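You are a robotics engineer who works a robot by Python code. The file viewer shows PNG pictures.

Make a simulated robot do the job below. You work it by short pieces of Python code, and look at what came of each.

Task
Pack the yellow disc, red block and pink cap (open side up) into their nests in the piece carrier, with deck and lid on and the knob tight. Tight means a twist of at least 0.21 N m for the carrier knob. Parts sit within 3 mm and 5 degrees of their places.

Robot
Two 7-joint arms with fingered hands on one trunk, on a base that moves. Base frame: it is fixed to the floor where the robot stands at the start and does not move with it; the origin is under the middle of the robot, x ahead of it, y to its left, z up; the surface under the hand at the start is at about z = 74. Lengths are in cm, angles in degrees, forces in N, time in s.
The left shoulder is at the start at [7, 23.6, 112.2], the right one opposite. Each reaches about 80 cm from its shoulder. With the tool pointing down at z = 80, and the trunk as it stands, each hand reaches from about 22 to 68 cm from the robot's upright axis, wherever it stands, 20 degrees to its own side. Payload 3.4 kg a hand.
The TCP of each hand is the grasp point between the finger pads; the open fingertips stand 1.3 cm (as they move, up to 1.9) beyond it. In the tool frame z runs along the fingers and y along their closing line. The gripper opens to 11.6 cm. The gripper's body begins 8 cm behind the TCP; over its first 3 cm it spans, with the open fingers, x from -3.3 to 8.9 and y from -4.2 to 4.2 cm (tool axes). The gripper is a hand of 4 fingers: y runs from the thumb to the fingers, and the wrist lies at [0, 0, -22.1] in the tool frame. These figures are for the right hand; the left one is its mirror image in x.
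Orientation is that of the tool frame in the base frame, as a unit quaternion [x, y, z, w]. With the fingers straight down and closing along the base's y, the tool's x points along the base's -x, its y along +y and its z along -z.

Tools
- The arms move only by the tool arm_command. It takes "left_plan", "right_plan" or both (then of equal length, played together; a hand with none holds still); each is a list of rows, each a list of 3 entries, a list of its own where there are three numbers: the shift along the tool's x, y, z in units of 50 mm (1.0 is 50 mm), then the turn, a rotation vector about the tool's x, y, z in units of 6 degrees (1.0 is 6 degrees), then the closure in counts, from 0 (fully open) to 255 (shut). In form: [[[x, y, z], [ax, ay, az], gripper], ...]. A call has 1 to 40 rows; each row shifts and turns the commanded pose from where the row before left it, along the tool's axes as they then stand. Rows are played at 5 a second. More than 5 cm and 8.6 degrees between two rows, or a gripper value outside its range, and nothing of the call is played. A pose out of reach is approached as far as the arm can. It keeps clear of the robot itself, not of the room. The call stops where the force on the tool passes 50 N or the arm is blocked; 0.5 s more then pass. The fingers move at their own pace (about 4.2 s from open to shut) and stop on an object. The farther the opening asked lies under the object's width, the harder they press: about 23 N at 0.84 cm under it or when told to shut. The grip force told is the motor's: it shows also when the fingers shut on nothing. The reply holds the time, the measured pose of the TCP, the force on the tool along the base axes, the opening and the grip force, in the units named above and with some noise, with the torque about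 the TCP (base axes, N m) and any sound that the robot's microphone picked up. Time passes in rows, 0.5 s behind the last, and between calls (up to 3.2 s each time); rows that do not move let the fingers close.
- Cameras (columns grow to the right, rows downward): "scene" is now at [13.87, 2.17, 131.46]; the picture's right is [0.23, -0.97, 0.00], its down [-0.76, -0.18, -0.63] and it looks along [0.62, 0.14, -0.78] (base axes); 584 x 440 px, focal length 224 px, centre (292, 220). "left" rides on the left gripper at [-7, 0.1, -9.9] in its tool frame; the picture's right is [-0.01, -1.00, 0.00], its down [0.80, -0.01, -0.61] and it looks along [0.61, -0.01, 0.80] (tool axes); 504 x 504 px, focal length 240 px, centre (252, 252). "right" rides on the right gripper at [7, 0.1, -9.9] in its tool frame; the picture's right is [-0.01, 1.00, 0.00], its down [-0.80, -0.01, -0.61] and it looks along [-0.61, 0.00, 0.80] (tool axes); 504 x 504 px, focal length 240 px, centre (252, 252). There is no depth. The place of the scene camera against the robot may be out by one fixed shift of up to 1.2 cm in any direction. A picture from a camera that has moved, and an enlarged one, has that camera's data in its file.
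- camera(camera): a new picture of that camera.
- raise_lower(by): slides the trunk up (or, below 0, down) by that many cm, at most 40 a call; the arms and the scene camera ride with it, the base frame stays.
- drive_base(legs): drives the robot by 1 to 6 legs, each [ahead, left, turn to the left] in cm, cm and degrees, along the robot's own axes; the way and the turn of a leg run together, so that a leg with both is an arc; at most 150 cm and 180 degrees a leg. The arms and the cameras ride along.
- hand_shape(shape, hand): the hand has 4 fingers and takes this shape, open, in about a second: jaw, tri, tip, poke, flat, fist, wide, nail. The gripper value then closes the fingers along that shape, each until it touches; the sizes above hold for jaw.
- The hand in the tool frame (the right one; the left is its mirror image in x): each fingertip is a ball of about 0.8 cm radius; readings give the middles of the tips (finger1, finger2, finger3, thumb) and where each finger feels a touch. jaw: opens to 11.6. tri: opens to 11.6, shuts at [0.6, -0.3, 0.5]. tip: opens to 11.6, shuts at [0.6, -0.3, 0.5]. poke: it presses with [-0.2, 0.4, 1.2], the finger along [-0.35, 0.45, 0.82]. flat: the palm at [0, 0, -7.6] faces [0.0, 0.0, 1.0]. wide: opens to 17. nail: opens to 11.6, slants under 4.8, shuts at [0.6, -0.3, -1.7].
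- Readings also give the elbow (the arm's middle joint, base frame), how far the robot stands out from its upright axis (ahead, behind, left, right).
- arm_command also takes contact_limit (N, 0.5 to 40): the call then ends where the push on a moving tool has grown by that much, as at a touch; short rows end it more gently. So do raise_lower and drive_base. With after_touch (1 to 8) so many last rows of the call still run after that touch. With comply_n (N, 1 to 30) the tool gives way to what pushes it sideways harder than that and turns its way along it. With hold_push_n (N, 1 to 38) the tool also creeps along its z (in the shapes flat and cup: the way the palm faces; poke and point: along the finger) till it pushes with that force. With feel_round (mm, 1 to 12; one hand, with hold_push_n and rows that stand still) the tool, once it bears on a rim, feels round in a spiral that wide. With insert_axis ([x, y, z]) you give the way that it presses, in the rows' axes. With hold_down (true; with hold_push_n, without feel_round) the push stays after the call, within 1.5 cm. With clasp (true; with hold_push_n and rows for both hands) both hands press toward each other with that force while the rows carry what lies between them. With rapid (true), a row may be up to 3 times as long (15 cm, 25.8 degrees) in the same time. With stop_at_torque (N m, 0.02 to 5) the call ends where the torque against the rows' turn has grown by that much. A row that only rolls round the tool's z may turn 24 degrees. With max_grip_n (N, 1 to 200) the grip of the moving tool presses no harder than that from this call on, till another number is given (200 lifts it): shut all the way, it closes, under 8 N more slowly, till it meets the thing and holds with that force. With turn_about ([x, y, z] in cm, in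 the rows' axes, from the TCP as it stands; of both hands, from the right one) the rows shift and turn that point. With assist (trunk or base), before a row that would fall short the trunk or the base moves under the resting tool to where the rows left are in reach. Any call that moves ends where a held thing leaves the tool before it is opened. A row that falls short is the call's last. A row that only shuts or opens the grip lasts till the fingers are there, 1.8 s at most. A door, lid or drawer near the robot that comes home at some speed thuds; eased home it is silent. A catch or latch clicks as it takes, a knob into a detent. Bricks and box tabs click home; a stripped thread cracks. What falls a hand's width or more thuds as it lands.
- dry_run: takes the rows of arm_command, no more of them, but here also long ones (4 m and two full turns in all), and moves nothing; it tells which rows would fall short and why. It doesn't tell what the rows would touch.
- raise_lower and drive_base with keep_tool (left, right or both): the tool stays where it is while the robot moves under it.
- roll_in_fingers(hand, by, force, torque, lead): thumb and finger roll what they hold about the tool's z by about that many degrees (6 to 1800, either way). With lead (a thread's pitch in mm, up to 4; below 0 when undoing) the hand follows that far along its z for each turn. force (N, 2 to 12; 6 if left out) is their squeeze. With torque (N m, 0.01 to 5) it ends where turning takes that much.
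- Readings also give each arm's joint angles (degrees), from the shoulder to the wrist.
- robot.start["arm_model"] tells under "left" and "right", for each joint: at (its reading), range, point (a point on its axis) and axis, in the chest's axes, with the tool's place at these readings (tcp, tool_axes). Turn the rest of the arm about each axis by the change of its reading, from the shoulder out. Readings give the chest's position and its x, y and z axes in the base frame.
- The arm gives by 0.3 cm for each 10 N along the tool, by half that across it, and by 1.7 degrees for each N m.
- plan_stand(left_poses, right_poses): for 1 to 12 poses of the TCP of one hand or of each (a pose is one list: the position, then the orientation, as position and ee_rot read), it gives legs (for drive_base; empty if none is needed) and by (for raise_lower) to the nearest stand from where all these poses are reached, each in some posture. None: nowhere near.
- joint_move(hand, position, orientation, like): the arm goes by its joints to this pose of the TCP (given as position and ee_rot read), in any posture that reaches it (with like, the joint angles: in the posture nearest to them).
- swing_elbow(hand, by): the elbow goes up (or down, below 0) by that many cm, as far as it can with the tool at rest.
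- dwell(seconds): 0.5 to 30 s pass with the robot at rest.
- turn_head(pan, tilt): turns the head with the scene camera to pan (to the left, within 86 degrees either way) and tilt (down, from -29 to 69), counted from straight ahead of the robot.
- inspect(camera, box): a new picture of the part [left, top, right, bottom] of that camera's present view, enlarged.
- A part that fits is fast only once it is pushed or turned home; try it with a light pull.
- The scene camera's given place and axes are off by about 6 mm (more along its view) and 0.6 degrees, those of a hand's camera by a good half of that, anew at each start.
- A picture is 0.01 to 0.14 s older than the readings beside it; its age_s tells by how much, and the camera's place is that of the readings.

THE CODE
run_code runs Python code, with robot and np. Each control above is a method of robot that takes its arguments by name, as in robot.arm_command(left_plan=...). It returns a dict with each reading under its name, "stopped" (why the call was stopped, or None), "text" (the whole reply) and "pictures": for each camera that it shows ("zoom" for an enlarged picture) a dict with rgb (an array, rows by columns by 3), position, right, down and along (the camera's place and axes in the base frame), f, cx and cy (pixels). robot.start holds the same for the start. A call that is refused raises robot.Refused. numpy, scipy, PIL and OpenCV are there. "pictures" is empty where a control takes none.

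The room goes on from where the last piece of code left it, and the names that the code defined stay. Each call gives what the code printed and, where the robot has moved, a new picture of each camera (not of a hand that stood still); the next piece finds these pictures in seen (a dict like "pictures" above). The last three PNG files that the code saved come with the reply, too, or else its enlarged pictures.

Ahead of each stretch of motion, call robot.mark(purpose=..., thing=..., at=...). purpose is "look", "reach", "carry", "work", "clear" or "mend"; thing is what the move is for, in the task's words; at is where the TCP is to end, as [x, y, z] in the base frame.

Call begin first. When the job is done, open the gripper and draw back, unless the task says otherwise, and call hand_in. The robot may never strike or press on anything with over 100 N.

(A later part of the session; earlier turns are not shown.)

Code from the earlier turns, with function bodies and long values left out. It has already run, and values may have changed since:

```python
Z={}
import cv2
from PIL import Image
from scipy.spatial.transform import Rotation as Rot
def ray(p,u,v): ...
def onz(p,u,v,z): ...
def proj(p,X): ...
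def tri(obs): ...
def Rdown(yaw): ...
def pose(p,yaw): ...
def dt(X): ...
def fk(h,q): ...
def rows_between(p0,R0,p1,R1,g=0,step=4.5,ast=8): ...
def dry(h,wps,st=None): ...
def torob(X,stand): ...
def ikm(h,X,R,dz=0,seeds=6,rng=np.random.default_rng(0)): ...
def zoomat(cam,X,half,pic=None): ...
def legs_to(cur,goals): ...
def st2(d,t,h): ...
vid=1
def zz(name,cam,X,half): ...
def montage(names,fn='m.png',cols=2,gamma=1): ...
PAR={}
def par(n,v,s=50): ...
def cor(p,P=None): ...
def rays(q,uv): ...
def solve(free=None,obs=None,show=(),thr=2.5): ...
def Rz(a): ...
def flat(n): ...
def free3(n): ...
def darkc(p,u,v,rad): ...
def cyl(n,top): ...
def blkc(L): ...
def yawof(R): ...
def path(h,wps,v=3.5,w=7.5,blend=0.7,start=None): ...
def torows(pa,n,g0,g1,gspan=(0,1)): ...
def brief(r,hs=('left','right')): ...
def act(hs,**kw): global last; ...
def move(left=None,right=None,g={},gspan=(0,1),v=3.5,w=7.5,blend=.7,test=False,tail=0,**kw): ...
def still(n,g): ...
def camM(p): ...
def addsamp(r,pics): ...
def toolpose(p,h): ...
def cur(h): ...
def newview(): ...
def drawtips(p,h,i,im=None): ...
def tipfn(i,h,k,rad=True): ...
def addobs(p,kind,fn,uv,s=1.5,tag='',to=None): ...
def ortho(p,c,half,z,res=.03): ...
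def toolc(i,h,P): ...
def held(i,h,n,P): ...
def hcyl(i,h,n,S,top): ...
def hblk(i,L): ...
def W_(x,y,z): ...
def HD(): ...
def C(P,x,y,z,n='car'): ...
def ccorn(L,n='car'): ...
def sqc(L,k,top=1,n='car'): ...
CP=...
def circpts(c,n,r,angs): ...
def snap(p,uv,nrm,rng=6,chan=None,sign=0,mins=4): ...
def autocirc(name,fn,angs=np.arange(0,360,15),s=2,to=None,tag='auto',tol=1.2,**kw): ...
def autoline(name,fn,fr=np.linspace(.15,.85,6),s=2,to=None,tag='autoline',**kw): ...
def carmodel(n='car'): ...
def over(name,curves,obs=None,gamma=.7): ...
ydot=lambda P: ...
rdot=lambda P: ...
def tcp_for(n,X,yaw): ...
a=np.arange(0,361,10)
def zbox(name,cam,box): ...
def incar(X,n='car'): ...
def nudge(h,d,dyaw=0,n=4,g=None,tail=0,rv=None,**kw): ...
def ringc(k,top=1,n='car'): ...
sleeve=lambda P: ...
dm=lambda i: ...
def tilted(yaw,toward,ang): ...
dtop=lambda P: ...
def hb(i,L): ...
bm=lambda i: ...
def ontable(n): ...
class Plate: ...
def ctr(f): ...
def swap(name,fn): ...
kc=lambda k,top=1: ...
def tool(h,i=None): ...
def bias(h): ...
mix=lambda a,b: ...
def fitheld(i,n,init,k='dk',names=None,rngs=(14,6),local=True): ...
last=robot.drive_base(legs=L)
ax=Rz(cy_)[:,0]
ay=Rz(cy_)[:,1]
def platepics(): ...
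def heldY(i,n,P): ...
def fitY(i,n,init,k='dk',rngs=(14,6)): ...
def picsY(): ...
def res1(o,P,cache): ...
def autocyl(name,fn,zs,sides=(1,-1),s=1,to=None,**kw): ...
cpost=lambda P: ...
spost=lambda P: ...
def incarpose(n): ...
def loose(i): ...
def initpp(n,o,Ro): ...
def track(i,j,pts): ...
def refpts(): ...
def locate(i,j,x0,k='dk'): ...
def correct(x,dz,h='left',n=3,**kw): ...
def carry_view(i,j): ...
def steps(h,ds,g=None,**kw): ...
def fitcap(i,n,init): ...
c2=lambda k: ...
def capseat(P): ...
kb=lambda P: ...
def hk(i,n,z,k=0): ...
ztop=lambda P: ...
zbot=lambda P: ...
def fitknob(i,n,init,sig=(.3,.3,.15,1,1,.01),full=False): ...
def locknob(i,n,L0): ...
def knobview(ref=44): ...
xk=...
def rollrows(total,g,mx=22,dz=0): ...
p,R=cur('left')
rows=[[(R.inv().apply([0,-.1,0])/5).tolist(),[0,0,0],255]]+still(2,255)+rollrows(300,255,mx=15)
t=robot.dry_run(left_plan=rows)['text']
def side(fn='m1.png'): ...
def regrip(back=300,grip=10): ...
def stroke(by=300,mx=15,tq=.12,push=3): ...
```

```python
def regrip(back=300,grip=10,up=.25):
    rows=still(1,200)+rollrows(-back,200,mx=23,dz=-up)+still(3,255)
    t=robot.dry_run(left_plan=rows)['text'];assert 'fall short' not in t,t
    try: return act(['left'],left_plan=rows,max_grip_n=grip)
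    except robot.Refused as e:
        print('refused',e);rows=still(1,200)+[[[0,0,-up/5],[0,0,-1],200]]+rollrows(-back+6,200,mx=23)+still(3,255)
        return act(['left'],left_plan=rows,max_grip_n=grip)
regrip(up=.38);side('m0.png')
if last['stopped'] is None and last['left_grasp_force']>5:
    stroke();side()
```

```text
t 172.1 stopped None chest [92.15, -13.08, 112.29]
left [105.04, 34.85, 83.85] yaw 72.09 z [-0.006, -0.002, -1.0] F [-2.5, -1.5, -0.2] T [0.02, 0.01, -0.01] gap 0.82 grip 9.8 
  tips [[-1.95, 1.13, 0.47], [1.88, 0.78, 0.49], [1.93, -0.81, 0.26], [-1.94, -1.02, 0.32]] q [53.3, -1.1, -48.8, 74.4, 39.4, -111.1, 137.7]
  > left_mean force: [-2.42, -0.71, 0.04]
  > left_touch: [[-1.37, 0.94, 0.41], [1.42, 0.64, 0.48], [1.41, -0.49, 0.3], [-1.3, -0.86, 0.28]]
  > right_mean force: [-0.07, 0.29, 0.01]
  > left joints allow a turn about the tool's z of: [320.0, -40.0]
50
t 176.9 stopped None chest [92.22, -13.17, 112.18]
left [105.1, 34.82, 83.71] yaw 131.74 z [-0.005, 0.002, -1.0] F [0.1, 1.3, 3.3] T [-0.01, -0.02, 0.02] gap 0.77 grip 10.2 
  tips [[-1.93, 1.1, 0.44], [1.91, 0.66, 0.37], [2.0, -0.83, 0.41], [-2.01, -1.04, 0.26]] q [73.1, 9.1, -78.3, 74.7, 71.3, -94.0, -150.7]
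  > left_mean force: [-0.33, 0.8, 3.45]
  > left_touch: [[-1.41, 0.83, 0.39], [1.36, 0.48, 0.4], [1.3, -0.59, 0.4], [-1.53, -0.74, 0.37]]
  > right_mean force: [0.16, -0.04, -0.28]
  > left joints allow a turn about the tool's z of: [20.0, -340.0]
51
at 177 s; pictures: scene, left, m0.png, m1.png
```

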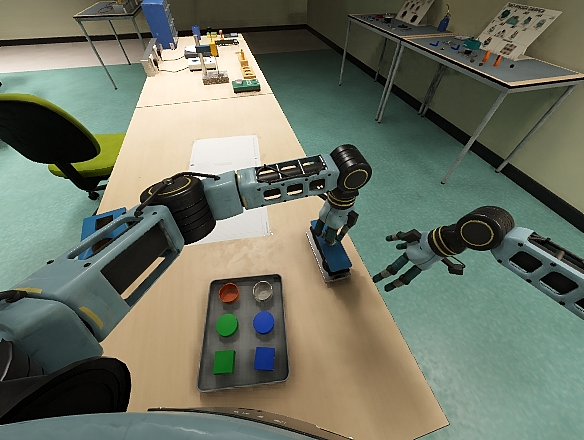

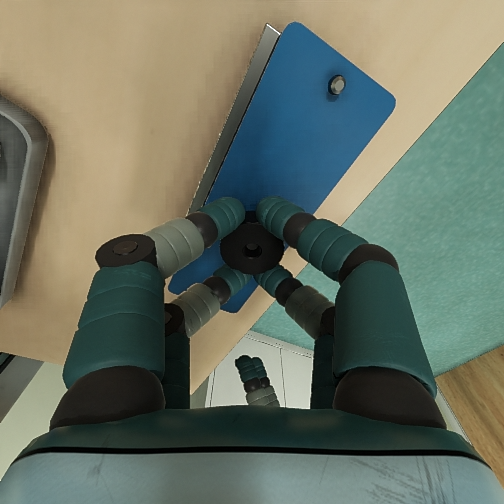

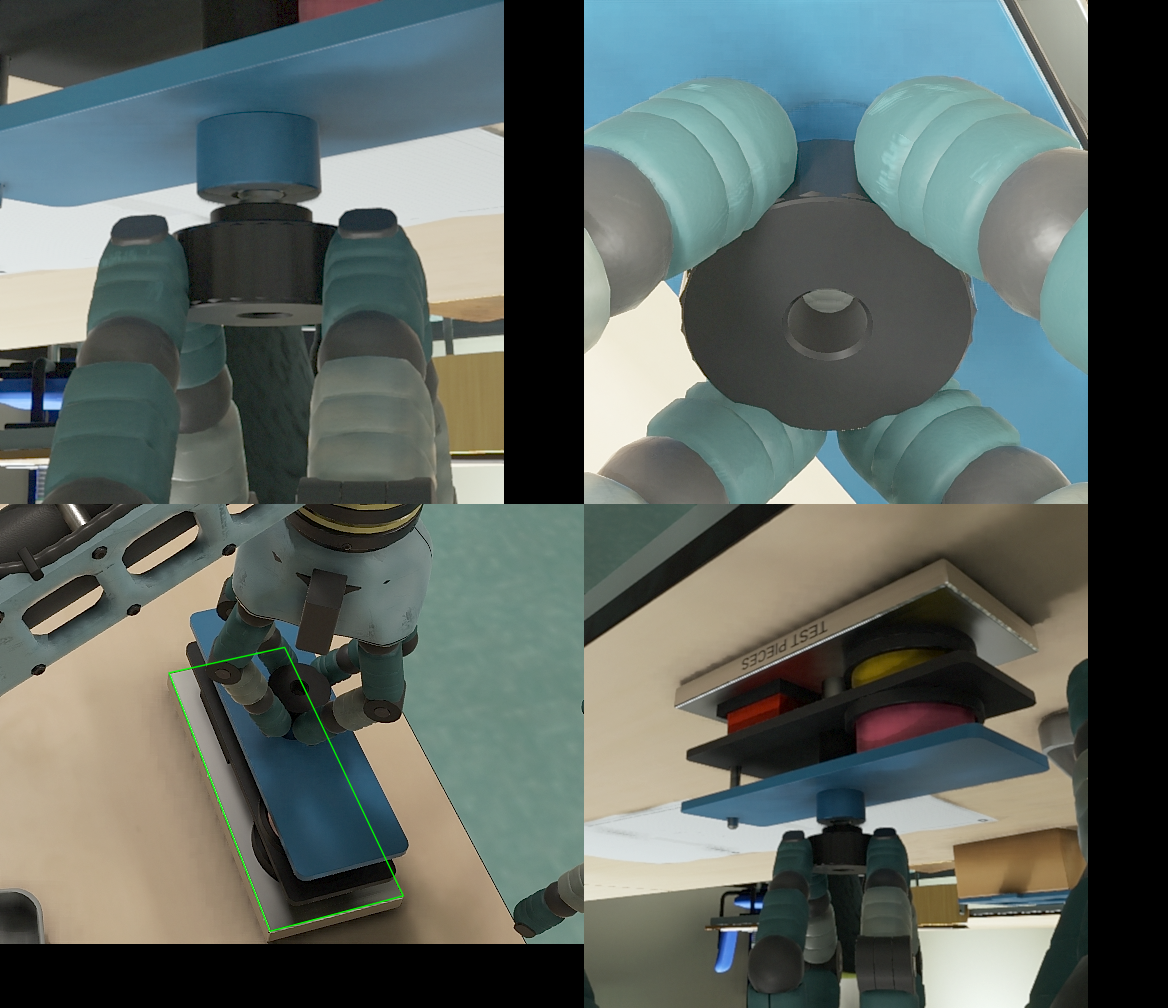

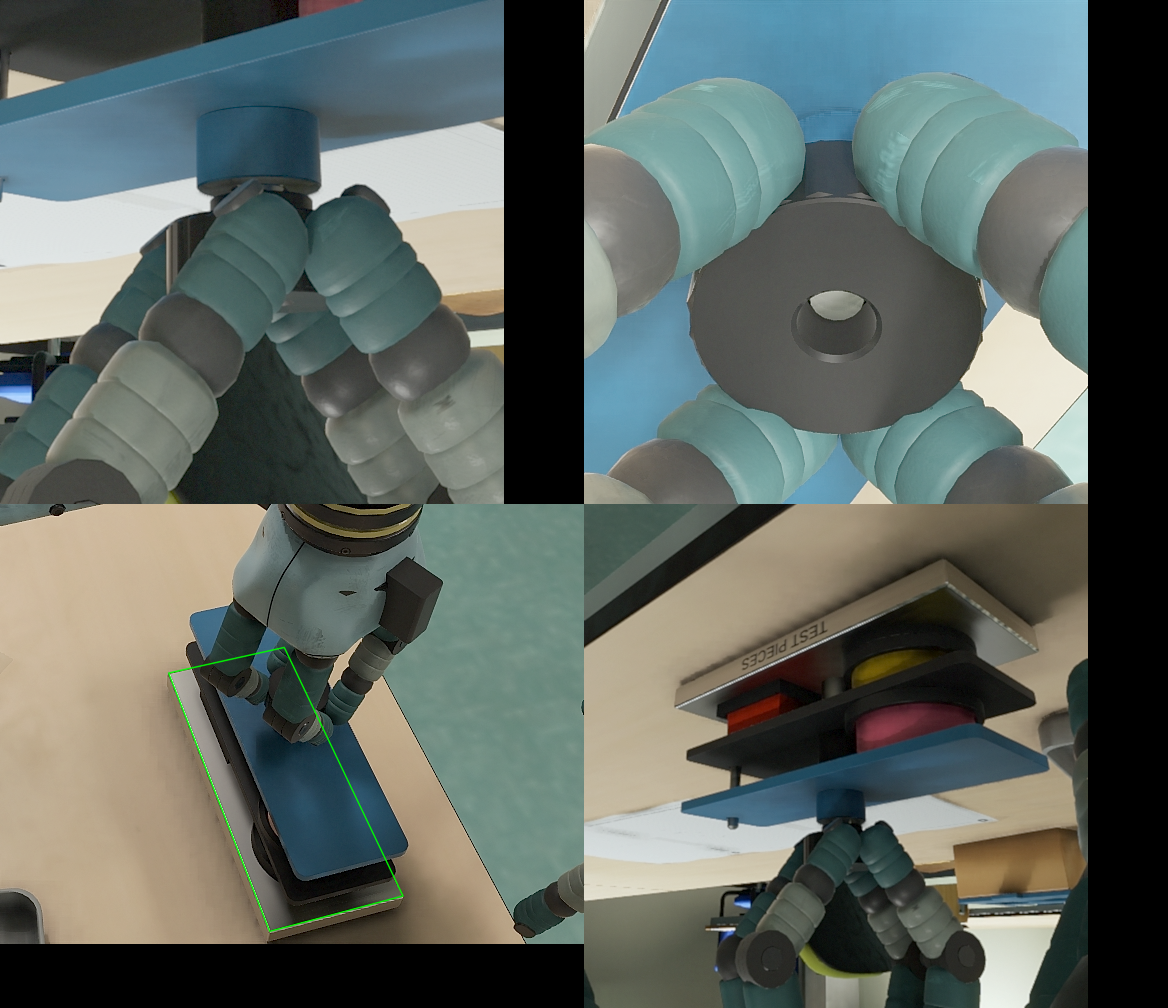

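```python
regrip(up=.15);side('m0.png')
if last['stopped'] is None and last['left_grasp_force']>5:
    stroke(mx=14,tq=.1);side()
```

```text
t 183.1 stopped None chest [92.23, -13.04, 112.35]
left [105.02, 34.78, 83.56] yaw 71.77 z [-0.002, -0.001, -1.0] F [-2.5, -1.2, -0.2] T [0.02, 0.03, 0.01] gap 0.8 grip 10.6 
  tips [[-1.9, 1.29, 0.29], [1.87, 0.78, 0.42], [1.91, -0.71, 0.39], [-1.94, -0.98, 0.32]] q [48.8, -4.9, -42.3, 74.5, 30.3, -113.5, 132.9]
  > left_mean force: [-2.3, -0.99, -0.15]
  > left_touch: [[-1.41, 1.0, 0.21], [1.3, 0.51, 0.68], [1.44, -0.39, 0.42], [-1.36, -0.86, 0.33]]
  > right_mean force: [-0.35, -0.4, -0.19]
  > left joints allow a turn about the tool's z of: [320.0, -40.0]
52
t 188.3 stopped None chest [92.23, -13.05, 112.36]
left [105.1, 34.89, 83.39] yaw 132.1 z [-0.004, 0.006, -1.0] F [-1.9, -0.1, 2.0] T [0.04, 0.02, -0.01] gap 0.81 grip 10.4 
  tips [[-1.91, 1.14, 0.31], [1.89, 0.56, 0.44], [1.91, -0.71, 0.39], [-2.03, -1.0, 0.24]] q [71.2, 8.7, -76.4, 74.6, 68.7, -94.9, -150.9]
  > left_mean force: [-1.45, 0.54, 2.91]
  > left_touch: [[-1.45, 0.83, 0.4], [1.53, 0.24, 0.43], [1.41, -0.48, 0.34], [-1.49, -0.81, 0.27]]
  > right_mean force: [0.09, 0.47, 0.16]
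  > left joints allow a turn about the tool's z of: [20.0, -340.0]
53
at 188 s; pictures: scene, left, m0.png, m1.png
```

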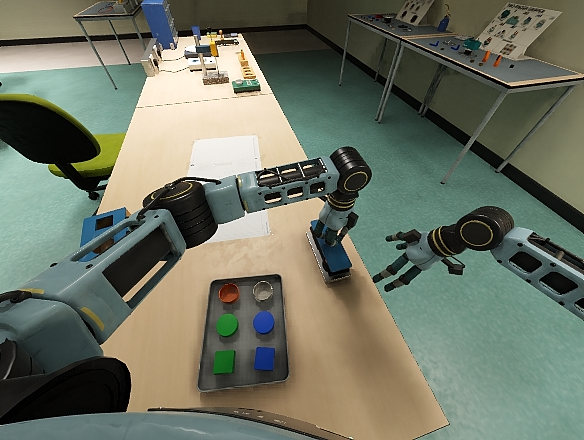

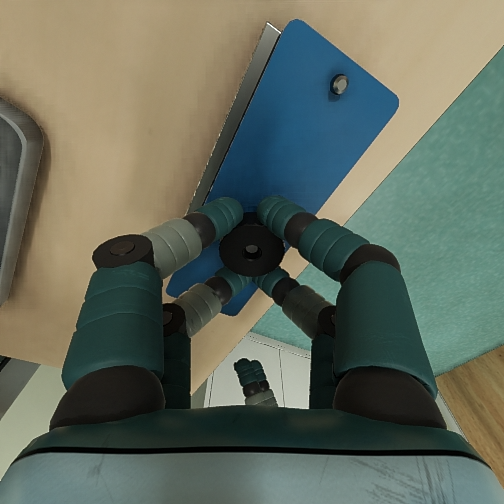

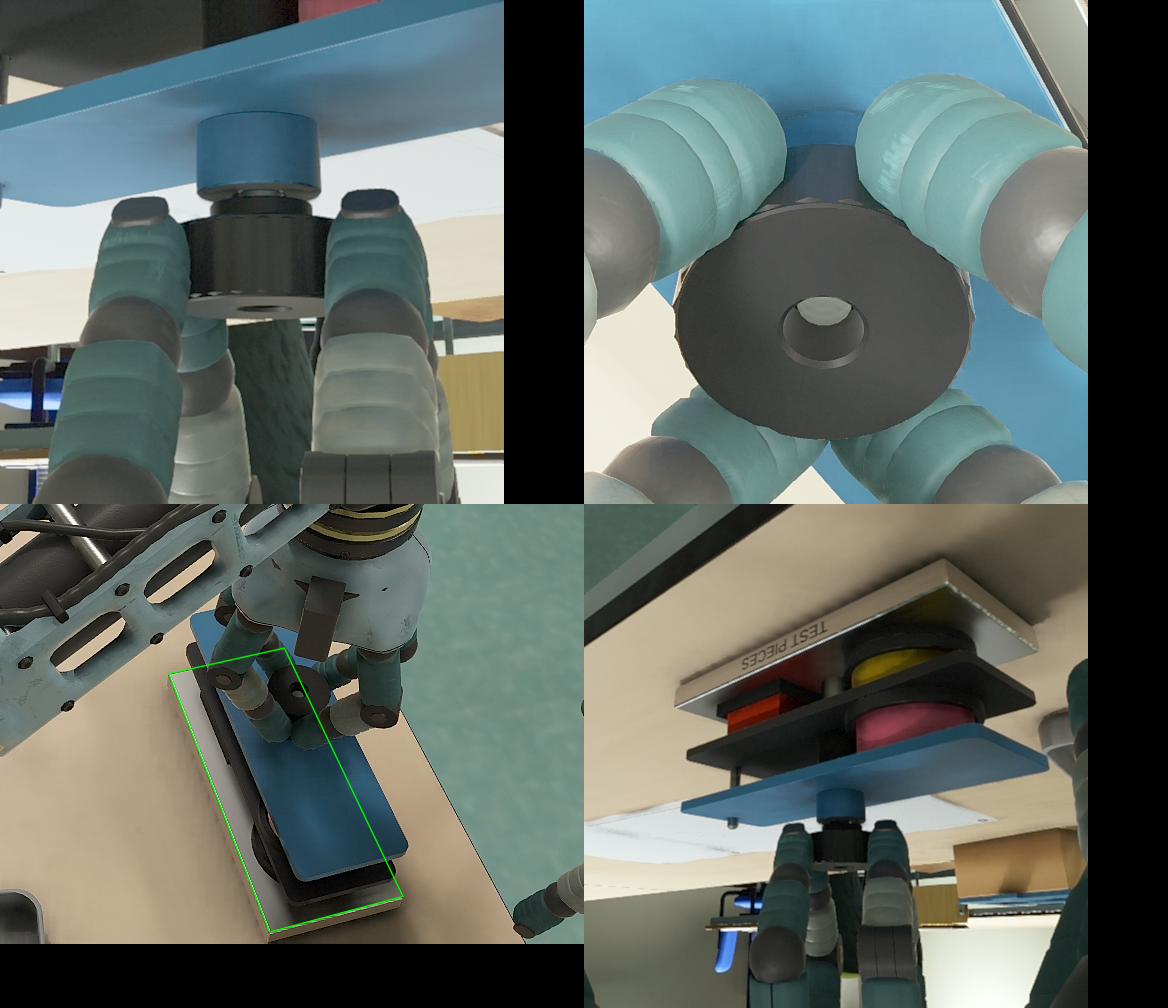

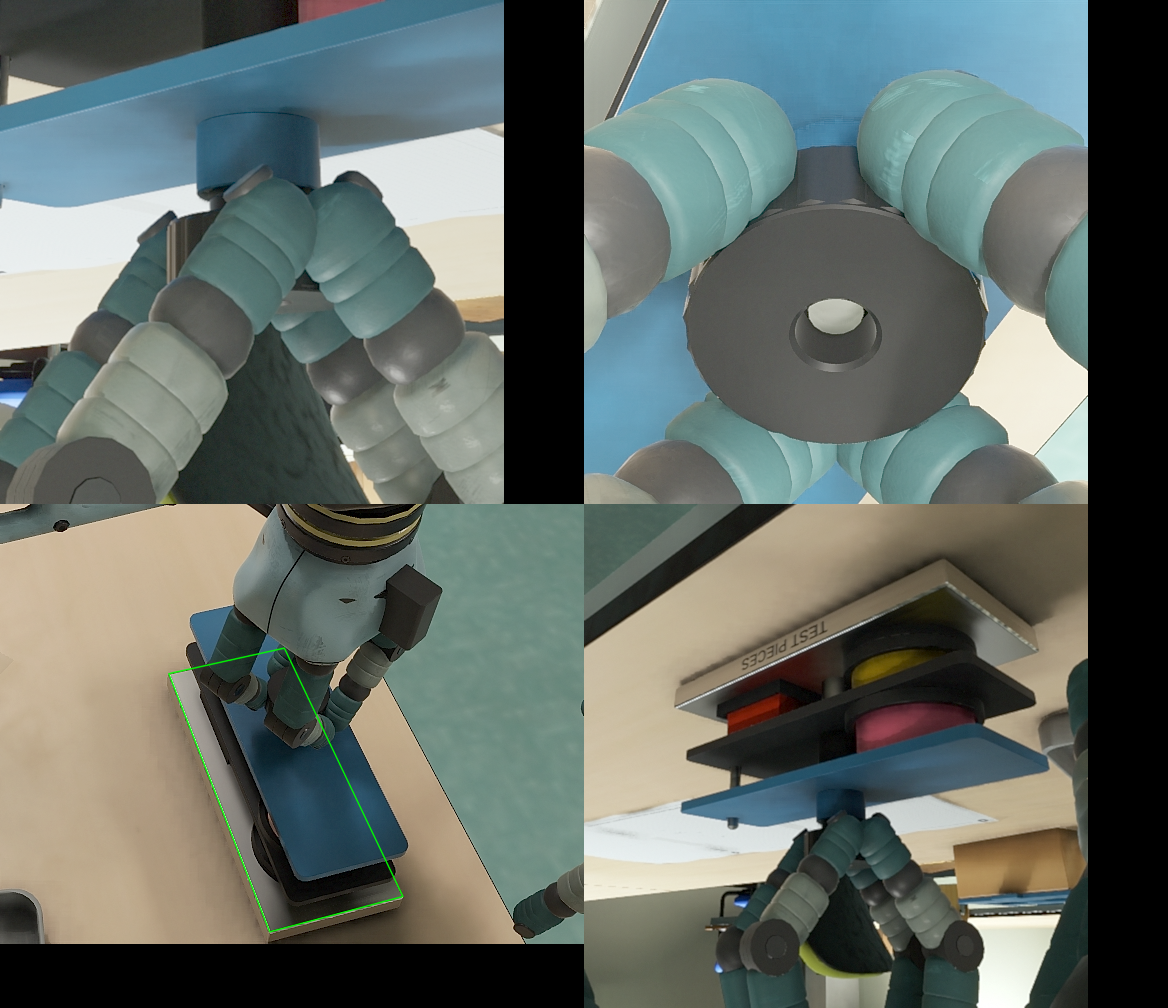

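```python
regrip(up=.28,grip=16);side('m0.png')
if last['stopped'] is None and last['left_grasp_force']>5:
    stroke(mx=12,tq=.12);side()
```

```text
t 194.5 stopped None chest [92.27, -12.98, 112.42]
left [105.08, 34.86, 83.42] yaw 72.27 z [-0.004, 0.002, -1.0] F [-2.5, 0.6, -0.1] T [-0.03, 0.04, 0.0] gap 0.5 grip 15.9 
  tips [[-1.91, 1.29, 0.39], [1.84, 0.74, 0.51], [1.86, -0.53, 0.32], [-2.05, -0.58, 0.28]] q [46.7, -7.2, -39.0, 74.4, 25.1, -114.5, 130.6]
  > left_mean force: [-2.68, -0.66, -0.1]
  > left_touch: [[-1.48, 0.88, 0.44], [1.49, 0.48, 0.39], [1.5, -0.22, 0.34], [-1.49, -0.49, 0.3]]
  > right_mean force: [0.1, 0.2, 0.18]
  > left joints allow a turn about the tool's z of: [320.0, -40.0]
54
t 200.3 stopped None chest [92.25, -13.09, 112.34]
left [105.05, 34.66, 83.23] yaw 131.69 z [-0.008, -0.003, -1.0] F [-3.3, -0.7, 3.8] T [0.04, 0.05, 0.11] gap 0.43 grip 15.7 
  tips [[-1.9, 1.23, 0.25], [1.87, 0.19, 0.32], [1.91, -0.33, 0.2], [-2.04, -0.54, 0.2]] q [70.1, 8.1, -75.1, 73.7, 67.6, -95.7, -151.9]
  > left_mean force: [-2.25, -1.7, 3.48]
  > left_touch: [[-1.53, 0.76, 0.31], [1.39, 0.08, 0.29], [1.37, -0.25, 0.21], [-1.64, -0.43, 0.2]]
  > right_mean force: [-0.07, 0.26, -0.09]
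  > left joints allow a turn about the tool's z of: [20.0, -340.0]
55
at 200 s; pictures: scene, left, m0.png, m1.png
```

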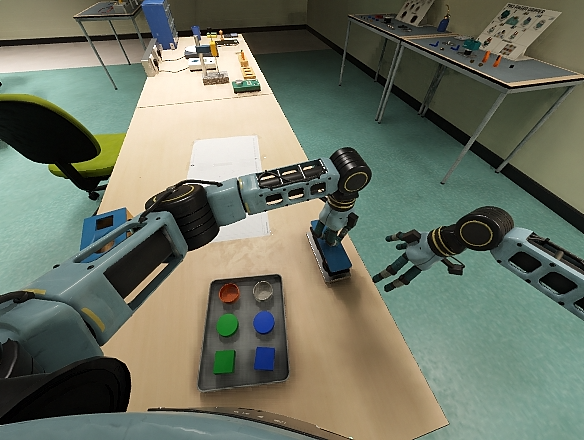

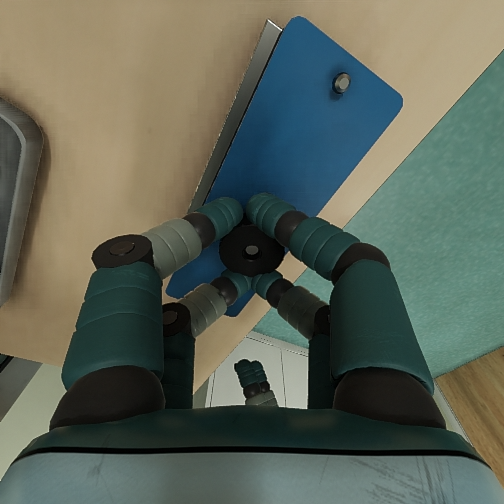

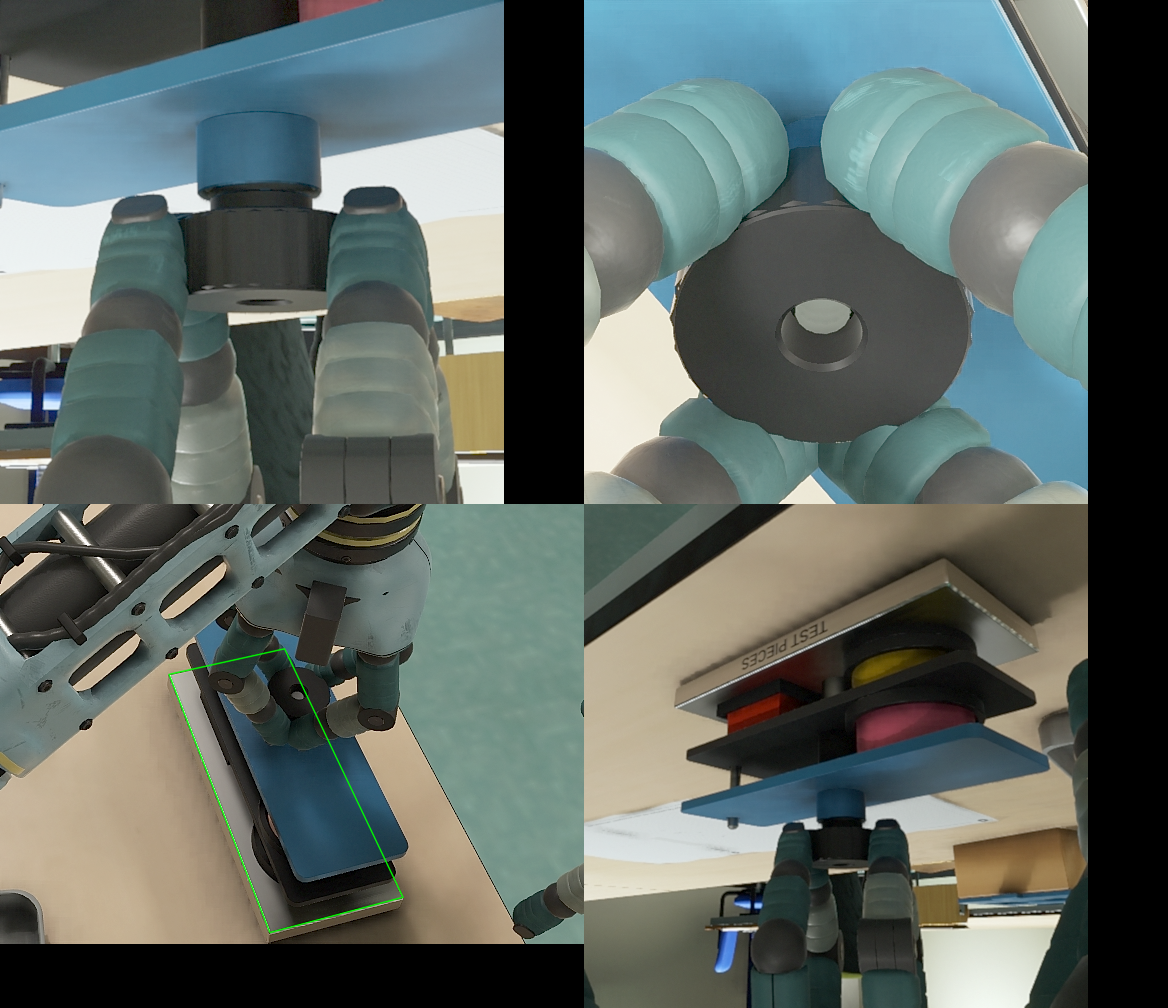

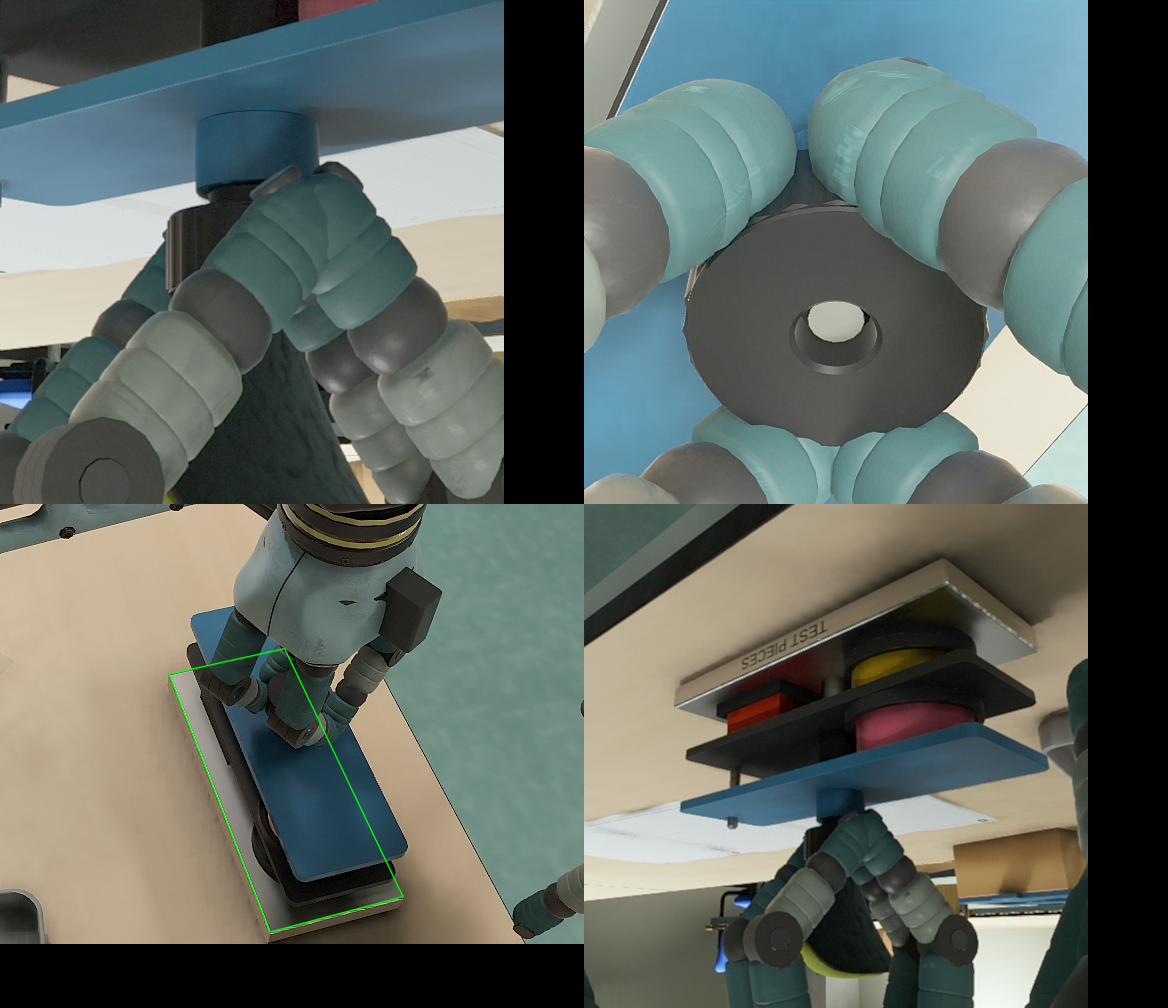

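```python
rows=[[[0,0,0],[0,0,.5],255]]*5+still(2,255)
t=robot.dry_run(left_plan=rows)['text'];assert 'fall short' not in t,t
act(['left'],left_plan=rows,stop_at_torque=.22);side()
```

```text
t 201.8 stopped None chest [92.25, -13.06, 112.35]
left [104.97, 34.67, 83.21] yaw 117.33 z [-0.007, -0.0, -1.0] F [-3.7, -0.3, 4.0] T [-0.01, 0.02, 0.12] gap 0.42 grip 17.0 
  tips [[-1.9, 1.23, 0.25], [1.87, 0.19, 0.32], [1.87, -0.43, 0.27], [-2.22, -0.46, 0.22]] q [70.8, 8.4, -76.2, 74.1, 68.6, -95.1, -165.9]
  > left_mean force: [-3.02, 0.19, 2.91]
  > left_touch: [[-1.5, 0.83, 0.29], [1.58, -0.03, 0.22], [1.61, -0.23, 0.14], [-1.61, -0.34, 0.04]]
  > right_mean force: [-0.07, -0.02, 0.09]
  > left joints allow a turn about the tool's z of: [0.0, -360.0]
56
at 202 s; pictures: scene, left, m1.png
```

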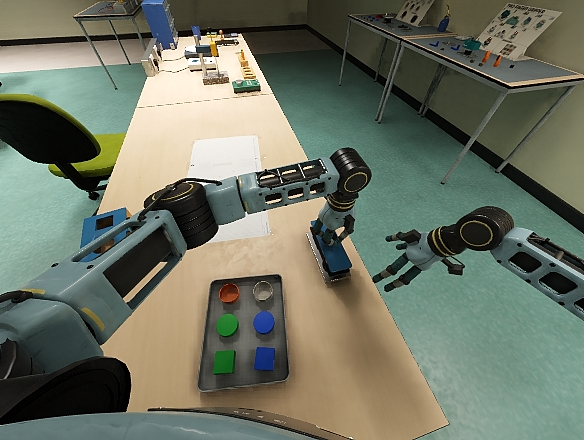

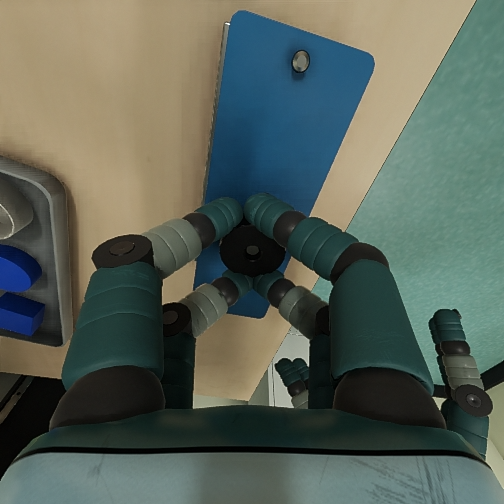

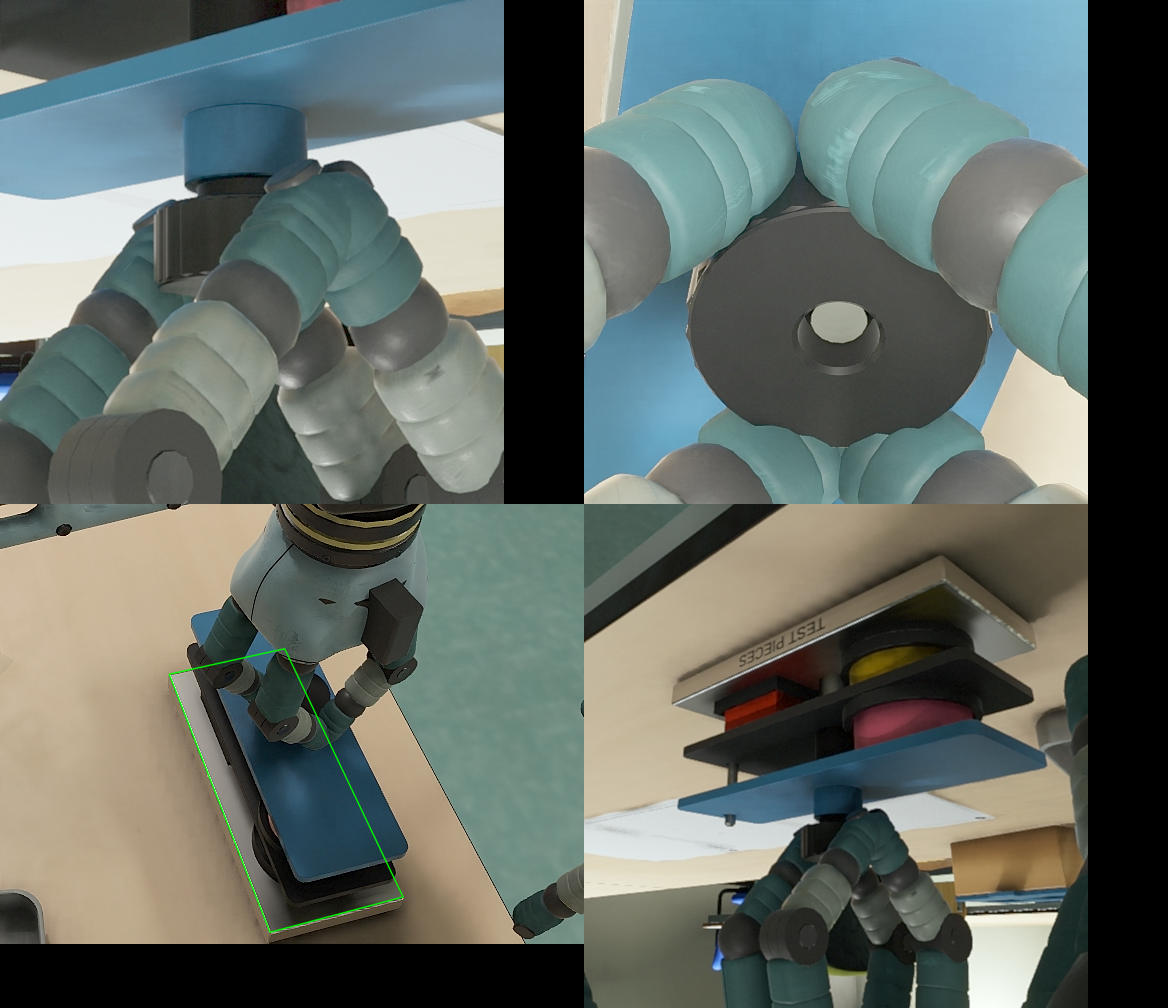

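```python
PC=CP['top'](PAR);y1=-25;Tk=np.r_[PC[:2],83.5]+Rz(y1+180)@[1.87,0,0];p,R=cur('left');y0=yawof(R);tot=(y1-y0)%360
p0=np.array([105.05,34.84,83.1]);g=155
rows=still(1,g);Rr=R
for r_ in rollrows(-tot,g,mx=23):
    fr_=r_[1][2]*6/-tot;rows.append([(Rr.inv().apply((Tk-p0)*fr_)/5).tolist(),r_[1],g]);Rr=Rr*Rot.from_rotvec(np.radians([0,0,r_[1][2]*6]))
t=robot.dry_run(left_plan=rows)['text'];assert 'fall short' not in t,t
try: act(['left'],left_plan=rows)
except robot.Refused as e:
    print('refused',e)
    rows=still(1,g)+rollrows(-tot+12,g,mx=23);Rr=R*Rot.from_rotvec(np.radians([0,0,-tot+12]))
    for k in (8,4):
        rows.append([(Rr.inv().apply((Tk-p0)/2)/5).tolist(),[0,0,-k/6],g]);Rr=Rr*Rot.from_rotvec(np.radians([0,0,-k]))
    act(['left'],left_plan=rows)
def fitknob2(i,n,init,full=True):
    nm='l%dn'%i;zbox(nm,'left',[192,150,312,270]);par(n,init,(.3,.3,.15,.4,.4,.01));y0=yawof(cur('left')[1])
    for rg in (18,5):
        L=[];autocirc(nm,hk(i,n,ztop),angs=y0+(np.arange(85,280,10) if full else np.arange(135,230,8)),rng=rg,tol=2.5,to=L,s=1.5,sign=1,mins=1.5,chan=[-1,0,1])
        autocirc(nm,hk(i,n,zbot),angs=y0+np.arange(-48,50,12),rng=rg,to=L,s=2.5,sign=1,mins=1,chan=[-1,0,1],tol=2.5)
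        solve(free=[n],obs=L,show=[n] if rg==5 else [])
    return over(nm,[circpts(*hk(i,n,z,k)(PAR),a) for z,k in [(ztop,0),(ztop,1),(zbot,0)]],L,gamma=.45)
newview();i=vid;im=fitknob2(i,'hk%d'%i,[-1.87,0,1.42,0,0,0]);zz('r%dp'%i,'right',PC,42);montage([im,over('r%dp'%i,[],gamma=.5)],'m1.png');print(i,Tk)
```

```text
refused row 9 steps farther than a row can; nothing moved
t 206.7 stopped None chest [92.21, -13.03, 112.2]
left [103.42, 35.71, 83.49] yaw -25.18 z [-0.005, -0.003, -1.0] F [-0.4, -0.1, -0.3] T [0.0, -0.02, 0.0] gap 4.58 grip 0.1 
  tips [[-1.93, 3.12, 0.44], [1.91, 3.06, 0.53], [1.87, -3.07, 0.43], [-1.79, -3.11, 0.51]] q [52.8, 2.0, -48.7, 76.1, 40.7, -110.6, 39.3]
  > left joints allow a turn about the tool's z of: [220.0, -140.0]
rms 0.49 bad []
rms 0.37 bad []
hk57 [-1.72 -0.04  1.37  0.1  -0.04  0.  ] +- [0.02 0.01 0.03 0.39 0.39 0.01]
57 [103.32  35.67  83.5 ]
at 207 s; pictures: scene, left, m1.png
```

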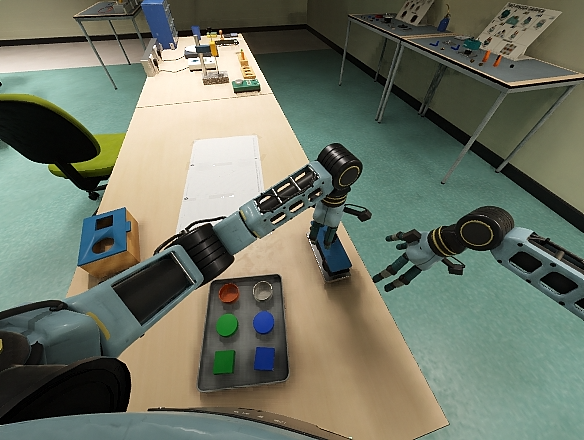

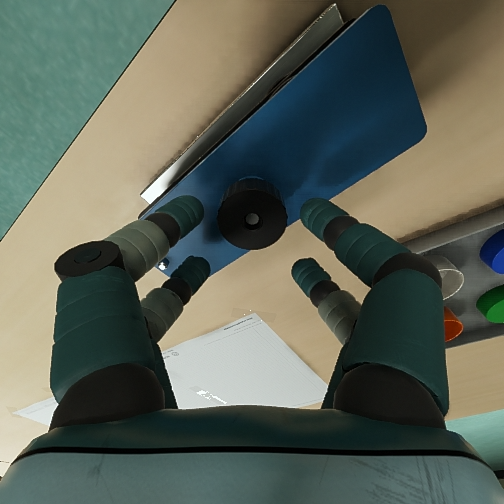

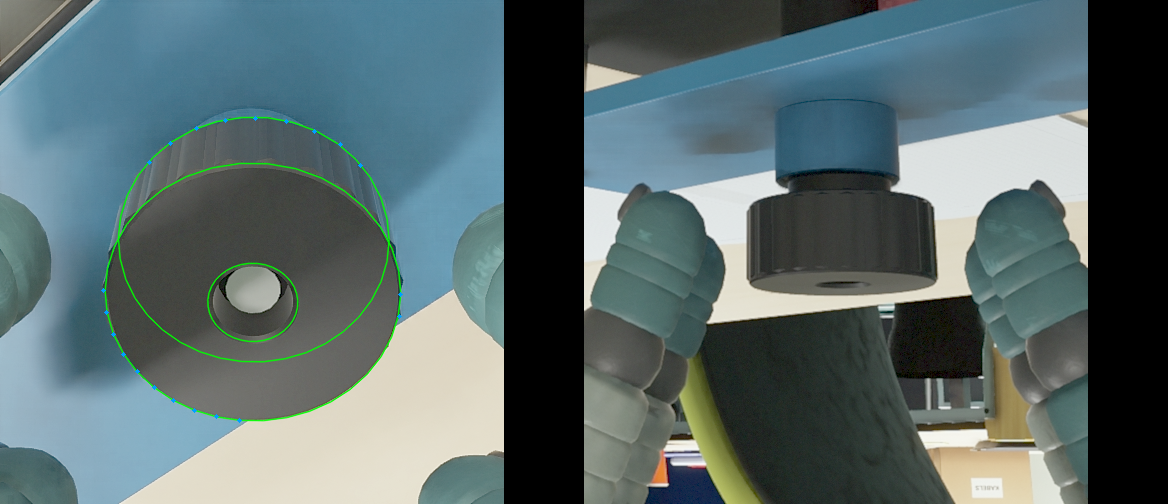

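```python
act(['left'],left_plan=[[[.024,-.006,0],[0,0,0],155]]+still(5,255),max_grip_n=22)
newview();i=vid;im=fitknob2(i,'hk%d'%i,[-1.85,0,1.37,0,0,0],full=False);kx=PAR['hk%d'%i];Image.fromarray(im).save('m0.png')
def knobtorque():
    R=Rot.from_quat(last['left_ee_rot']);r=-R.apply([kx[0],kx[1],0])/100;F=np.array(last.get('left_mean force',last['left_wrist_force']))
    print('torque about knob axis',round(last['left_ft_torque'][2]+np.cross(r,F)[2],3))
knobtorque()
if last['left_grasp_force']>12:
    rows=[[[0,0,0],[0,0,.5],255]]*8+still(3,255)
    act(['left'],left_plan=rows,stop_at_torque=.29,turn_about=[float(kx[0]),float(kx[1]),0]);knobtorque();side()
```

```text
t 209.7 stopped None chest [92.21, -13.02, 112.2]
left [103.39, 35.6, 83.4] yaw -25.18 z [-0.006, -0.001, -1.0] F [0.0, -0.9, -0.8] T [0.02, 0.03, 0.03] gap 1.69 grip 22.6 
  tips [[-1.93, 2.12, 0.45], [1.93, 0.39, 0.36], [1.88, -0.57, 0.38], [-1.89, -1.99, 0.45]] q [52.6, 2.1, -48.8, 76.4, 40.6, -110.6, 39.3]
  > left_mean force: [-0.51, -0.36, -0.04]
  > left_touch: [[-1.95, 1.63, 0.31], -, -, [-1.8, -1.51, 0.46]]
  > right_mean force: [-0.04, 0.1, 0.03]
  > left joints allow a turn about the tool's z of: [220.0, -140.0]
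rms 0.22 bad []
rms 0.24 bad []
hk58 [-1.76  0.04  1.32 -0.   -0.01  0.  ] +- [0.02 0.02 0.04 0.4  0.4  0.01]
torque about knob axis 0.039
t 212.5 stopped None chest [92.2, -13.07, 112.2]
left [103.76, 36.16, 83.36] yaw -49.29 z [-0.007, -0.001, -1.0] F [-1.1, -3.0, -0.6] T [0.04, -0.01, 0.07] gap 1.68 grip 21.7 
  tips [[-1.93, 2.12, 0.45], [1.93, 0.39, 0.36], [1.88, -0.57, 0.38], [-1.89, -1.99, 0.45]] q [55.9, 2.7, -52.4, 73.4, 44.6, -108.0, 16.3]
  > left_mean force: [-0.24, -2.91, -0.09]
  > left_touch: [[-1.83, 1.5, 0.43], -, -, [-2.01, -1.46, 0.4]]
  > right_mean force: [-0.09, 0.11, -0.13]
  > left joints allow a turn about the tool's z of: [190.0, -170.0]
torque about knob axis 0.107
59
at 212 s; pictures: scene, left, m0.png, m1.png
```

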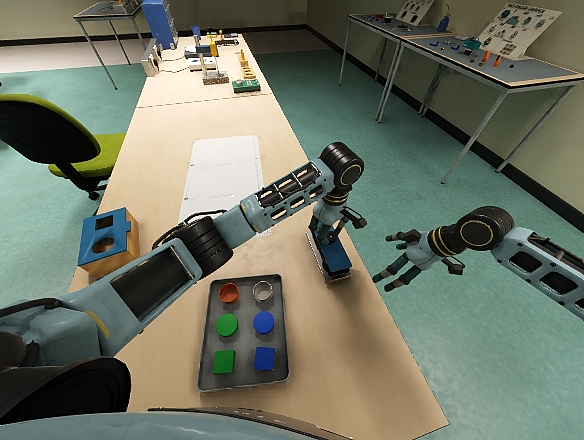

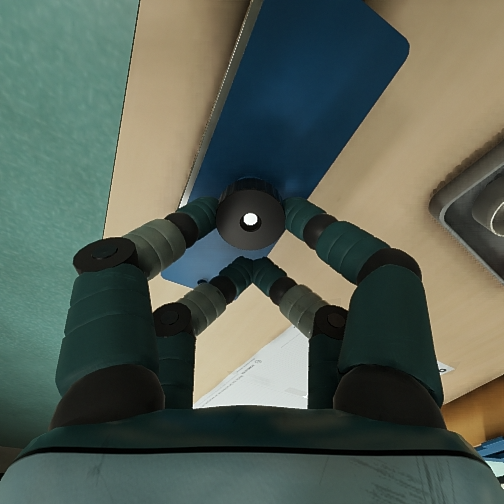

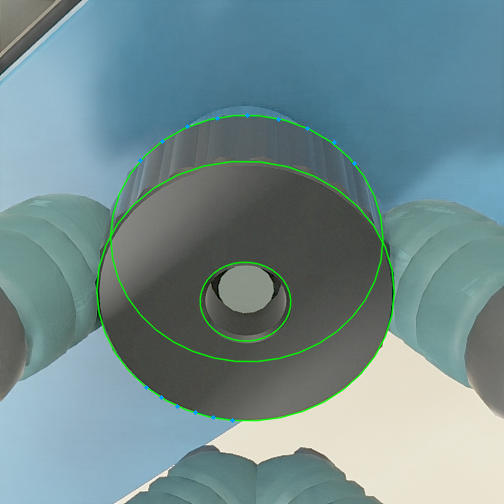

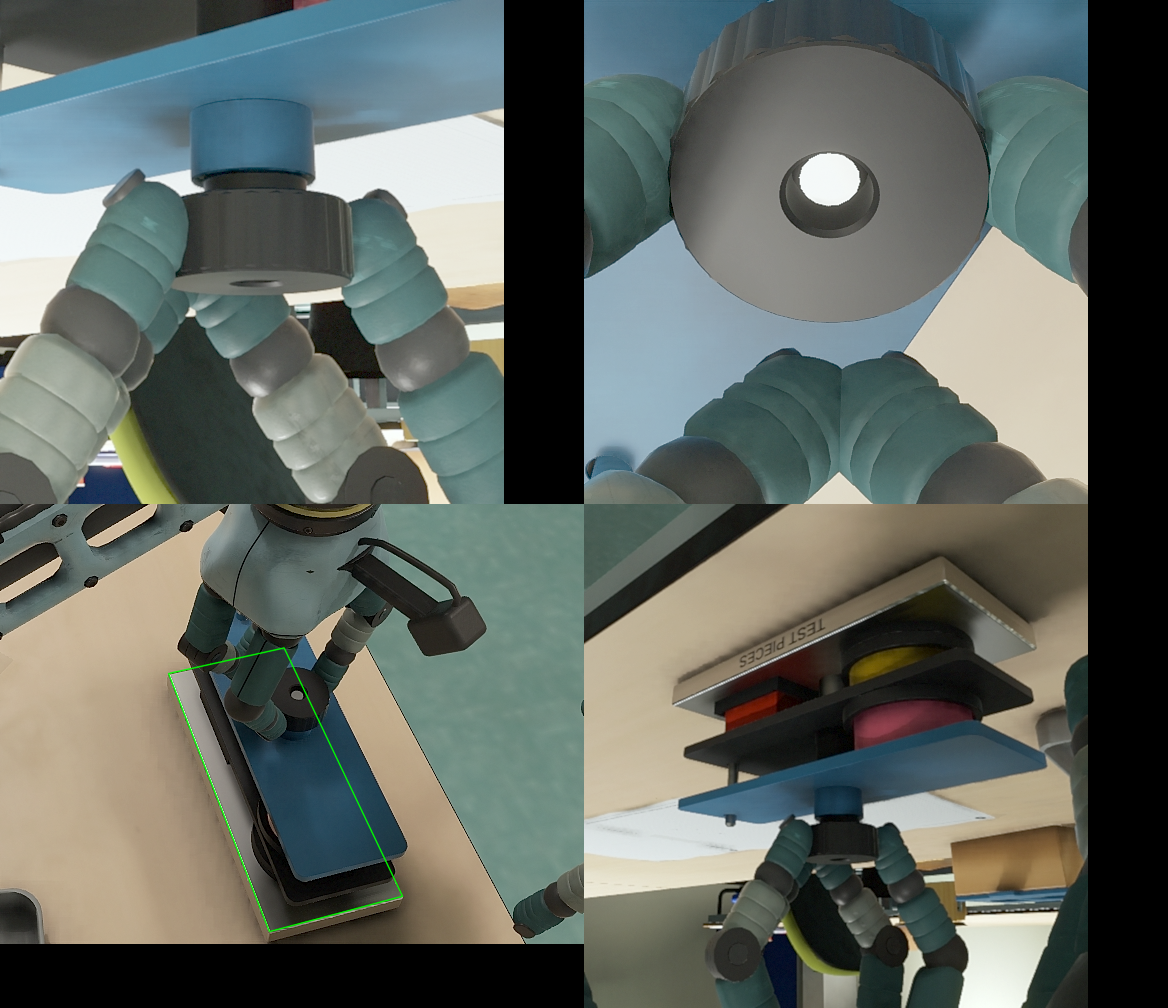

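```python
zbox('l59m','left',[192,150,312,270])
def crop(n,b,s=3): 
    im=Z[n]['rgb'][b[1]:b[3],b[0]:b[2]];im=cv2.resize(im,None,fx=s,fy=s,interpolation=cv2.INTER_CUBIC);return (255*(im/255.)**.4).astype(np.uint8)
Image.fromarray(np.vstack([crop('l58n',[80,100,420,230]),crop('l59m',[80,100,420,230])])).save('m0.png')
Image.fromarray(np.vstack([crop('r57p',[140,150,380,305],4),crop('r59p',[140,150,380,305],4)])).save('m1.png')
print(last['text'])
```

```text
time: 212.5
left_position: [103.76, 36.16, 83.36]
left_ee_rot: [0.417, 0.909, -0.002, -0.003]
left_wrist_force: [-1.1, -3.0, -0.6]
left_mean force: [-0.24, -2.91, -0.09]
left_ft_torque: [0.04, -0.01, 0.07]
left_finger_gap: 1.68
left_grasp_force: 21.7
left_shape: jaw
left_fingertips: [[-1.93, 2.12, 0.45], [1.93, 0.39, 0.36], [1.88, -0.57, 0.38], [-1.89, -1.99, 0.45]]
left_touch: [[-1.83, 1.5, 0.43], -, -, [-2.01, -1.46, 0.4]]
left_joint angles: [55.9, 2.7, -52.4, 73.4, 44.6, -108.0, 16.3]
left_elbow: [77.72, 21.96, 98.25]
right_position: [119.48, 28.32, 81.36]
right_ee_rot: [0.944, -0.246, -0.212, -0.055]
right_wrist_force: [0.5, 0.9, -0.1]
right_mean force: [-0.09, 0.11, -0.13]
right_ft_torque: [0.01, 0.0, -0.02]
right_finger_gap: 11.58
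right_grasp_force: 0.1
right_shape: jaw
right_fingertips: [[2.01, 6.6, 0.47], [-1.9, 6.65, 0.48], [-1.92, -6.56, 0.54], [1.93, -6.66, 0.37]]
right_joint angles: [56.3, 57.9, -68.8, 107.2, 84.0, -65.4, -121.7]
right_elbow: [141.31, -3.5, 103.63]
left joints allow a turn about the tool's z of: [190.0, -170.0]
trunk travel left (down, up): [-63.0, 31.0]
robot x, y, heading: [92.23, -13.45, 75.9]
stands out: [56.3, 26.3, 30.2, 52.7]
chest position: [92.2, -13.07, 112.2]
chest axes: [[0.2475, 0.9689, -0.0025], [-0.9689, 0.2475, 0.0011], [0.0017, 0.0022, 1.0]]
head pan, tilt: [13.0, 50.7]
at 212 s; pictures: m0.png, m1.png
```

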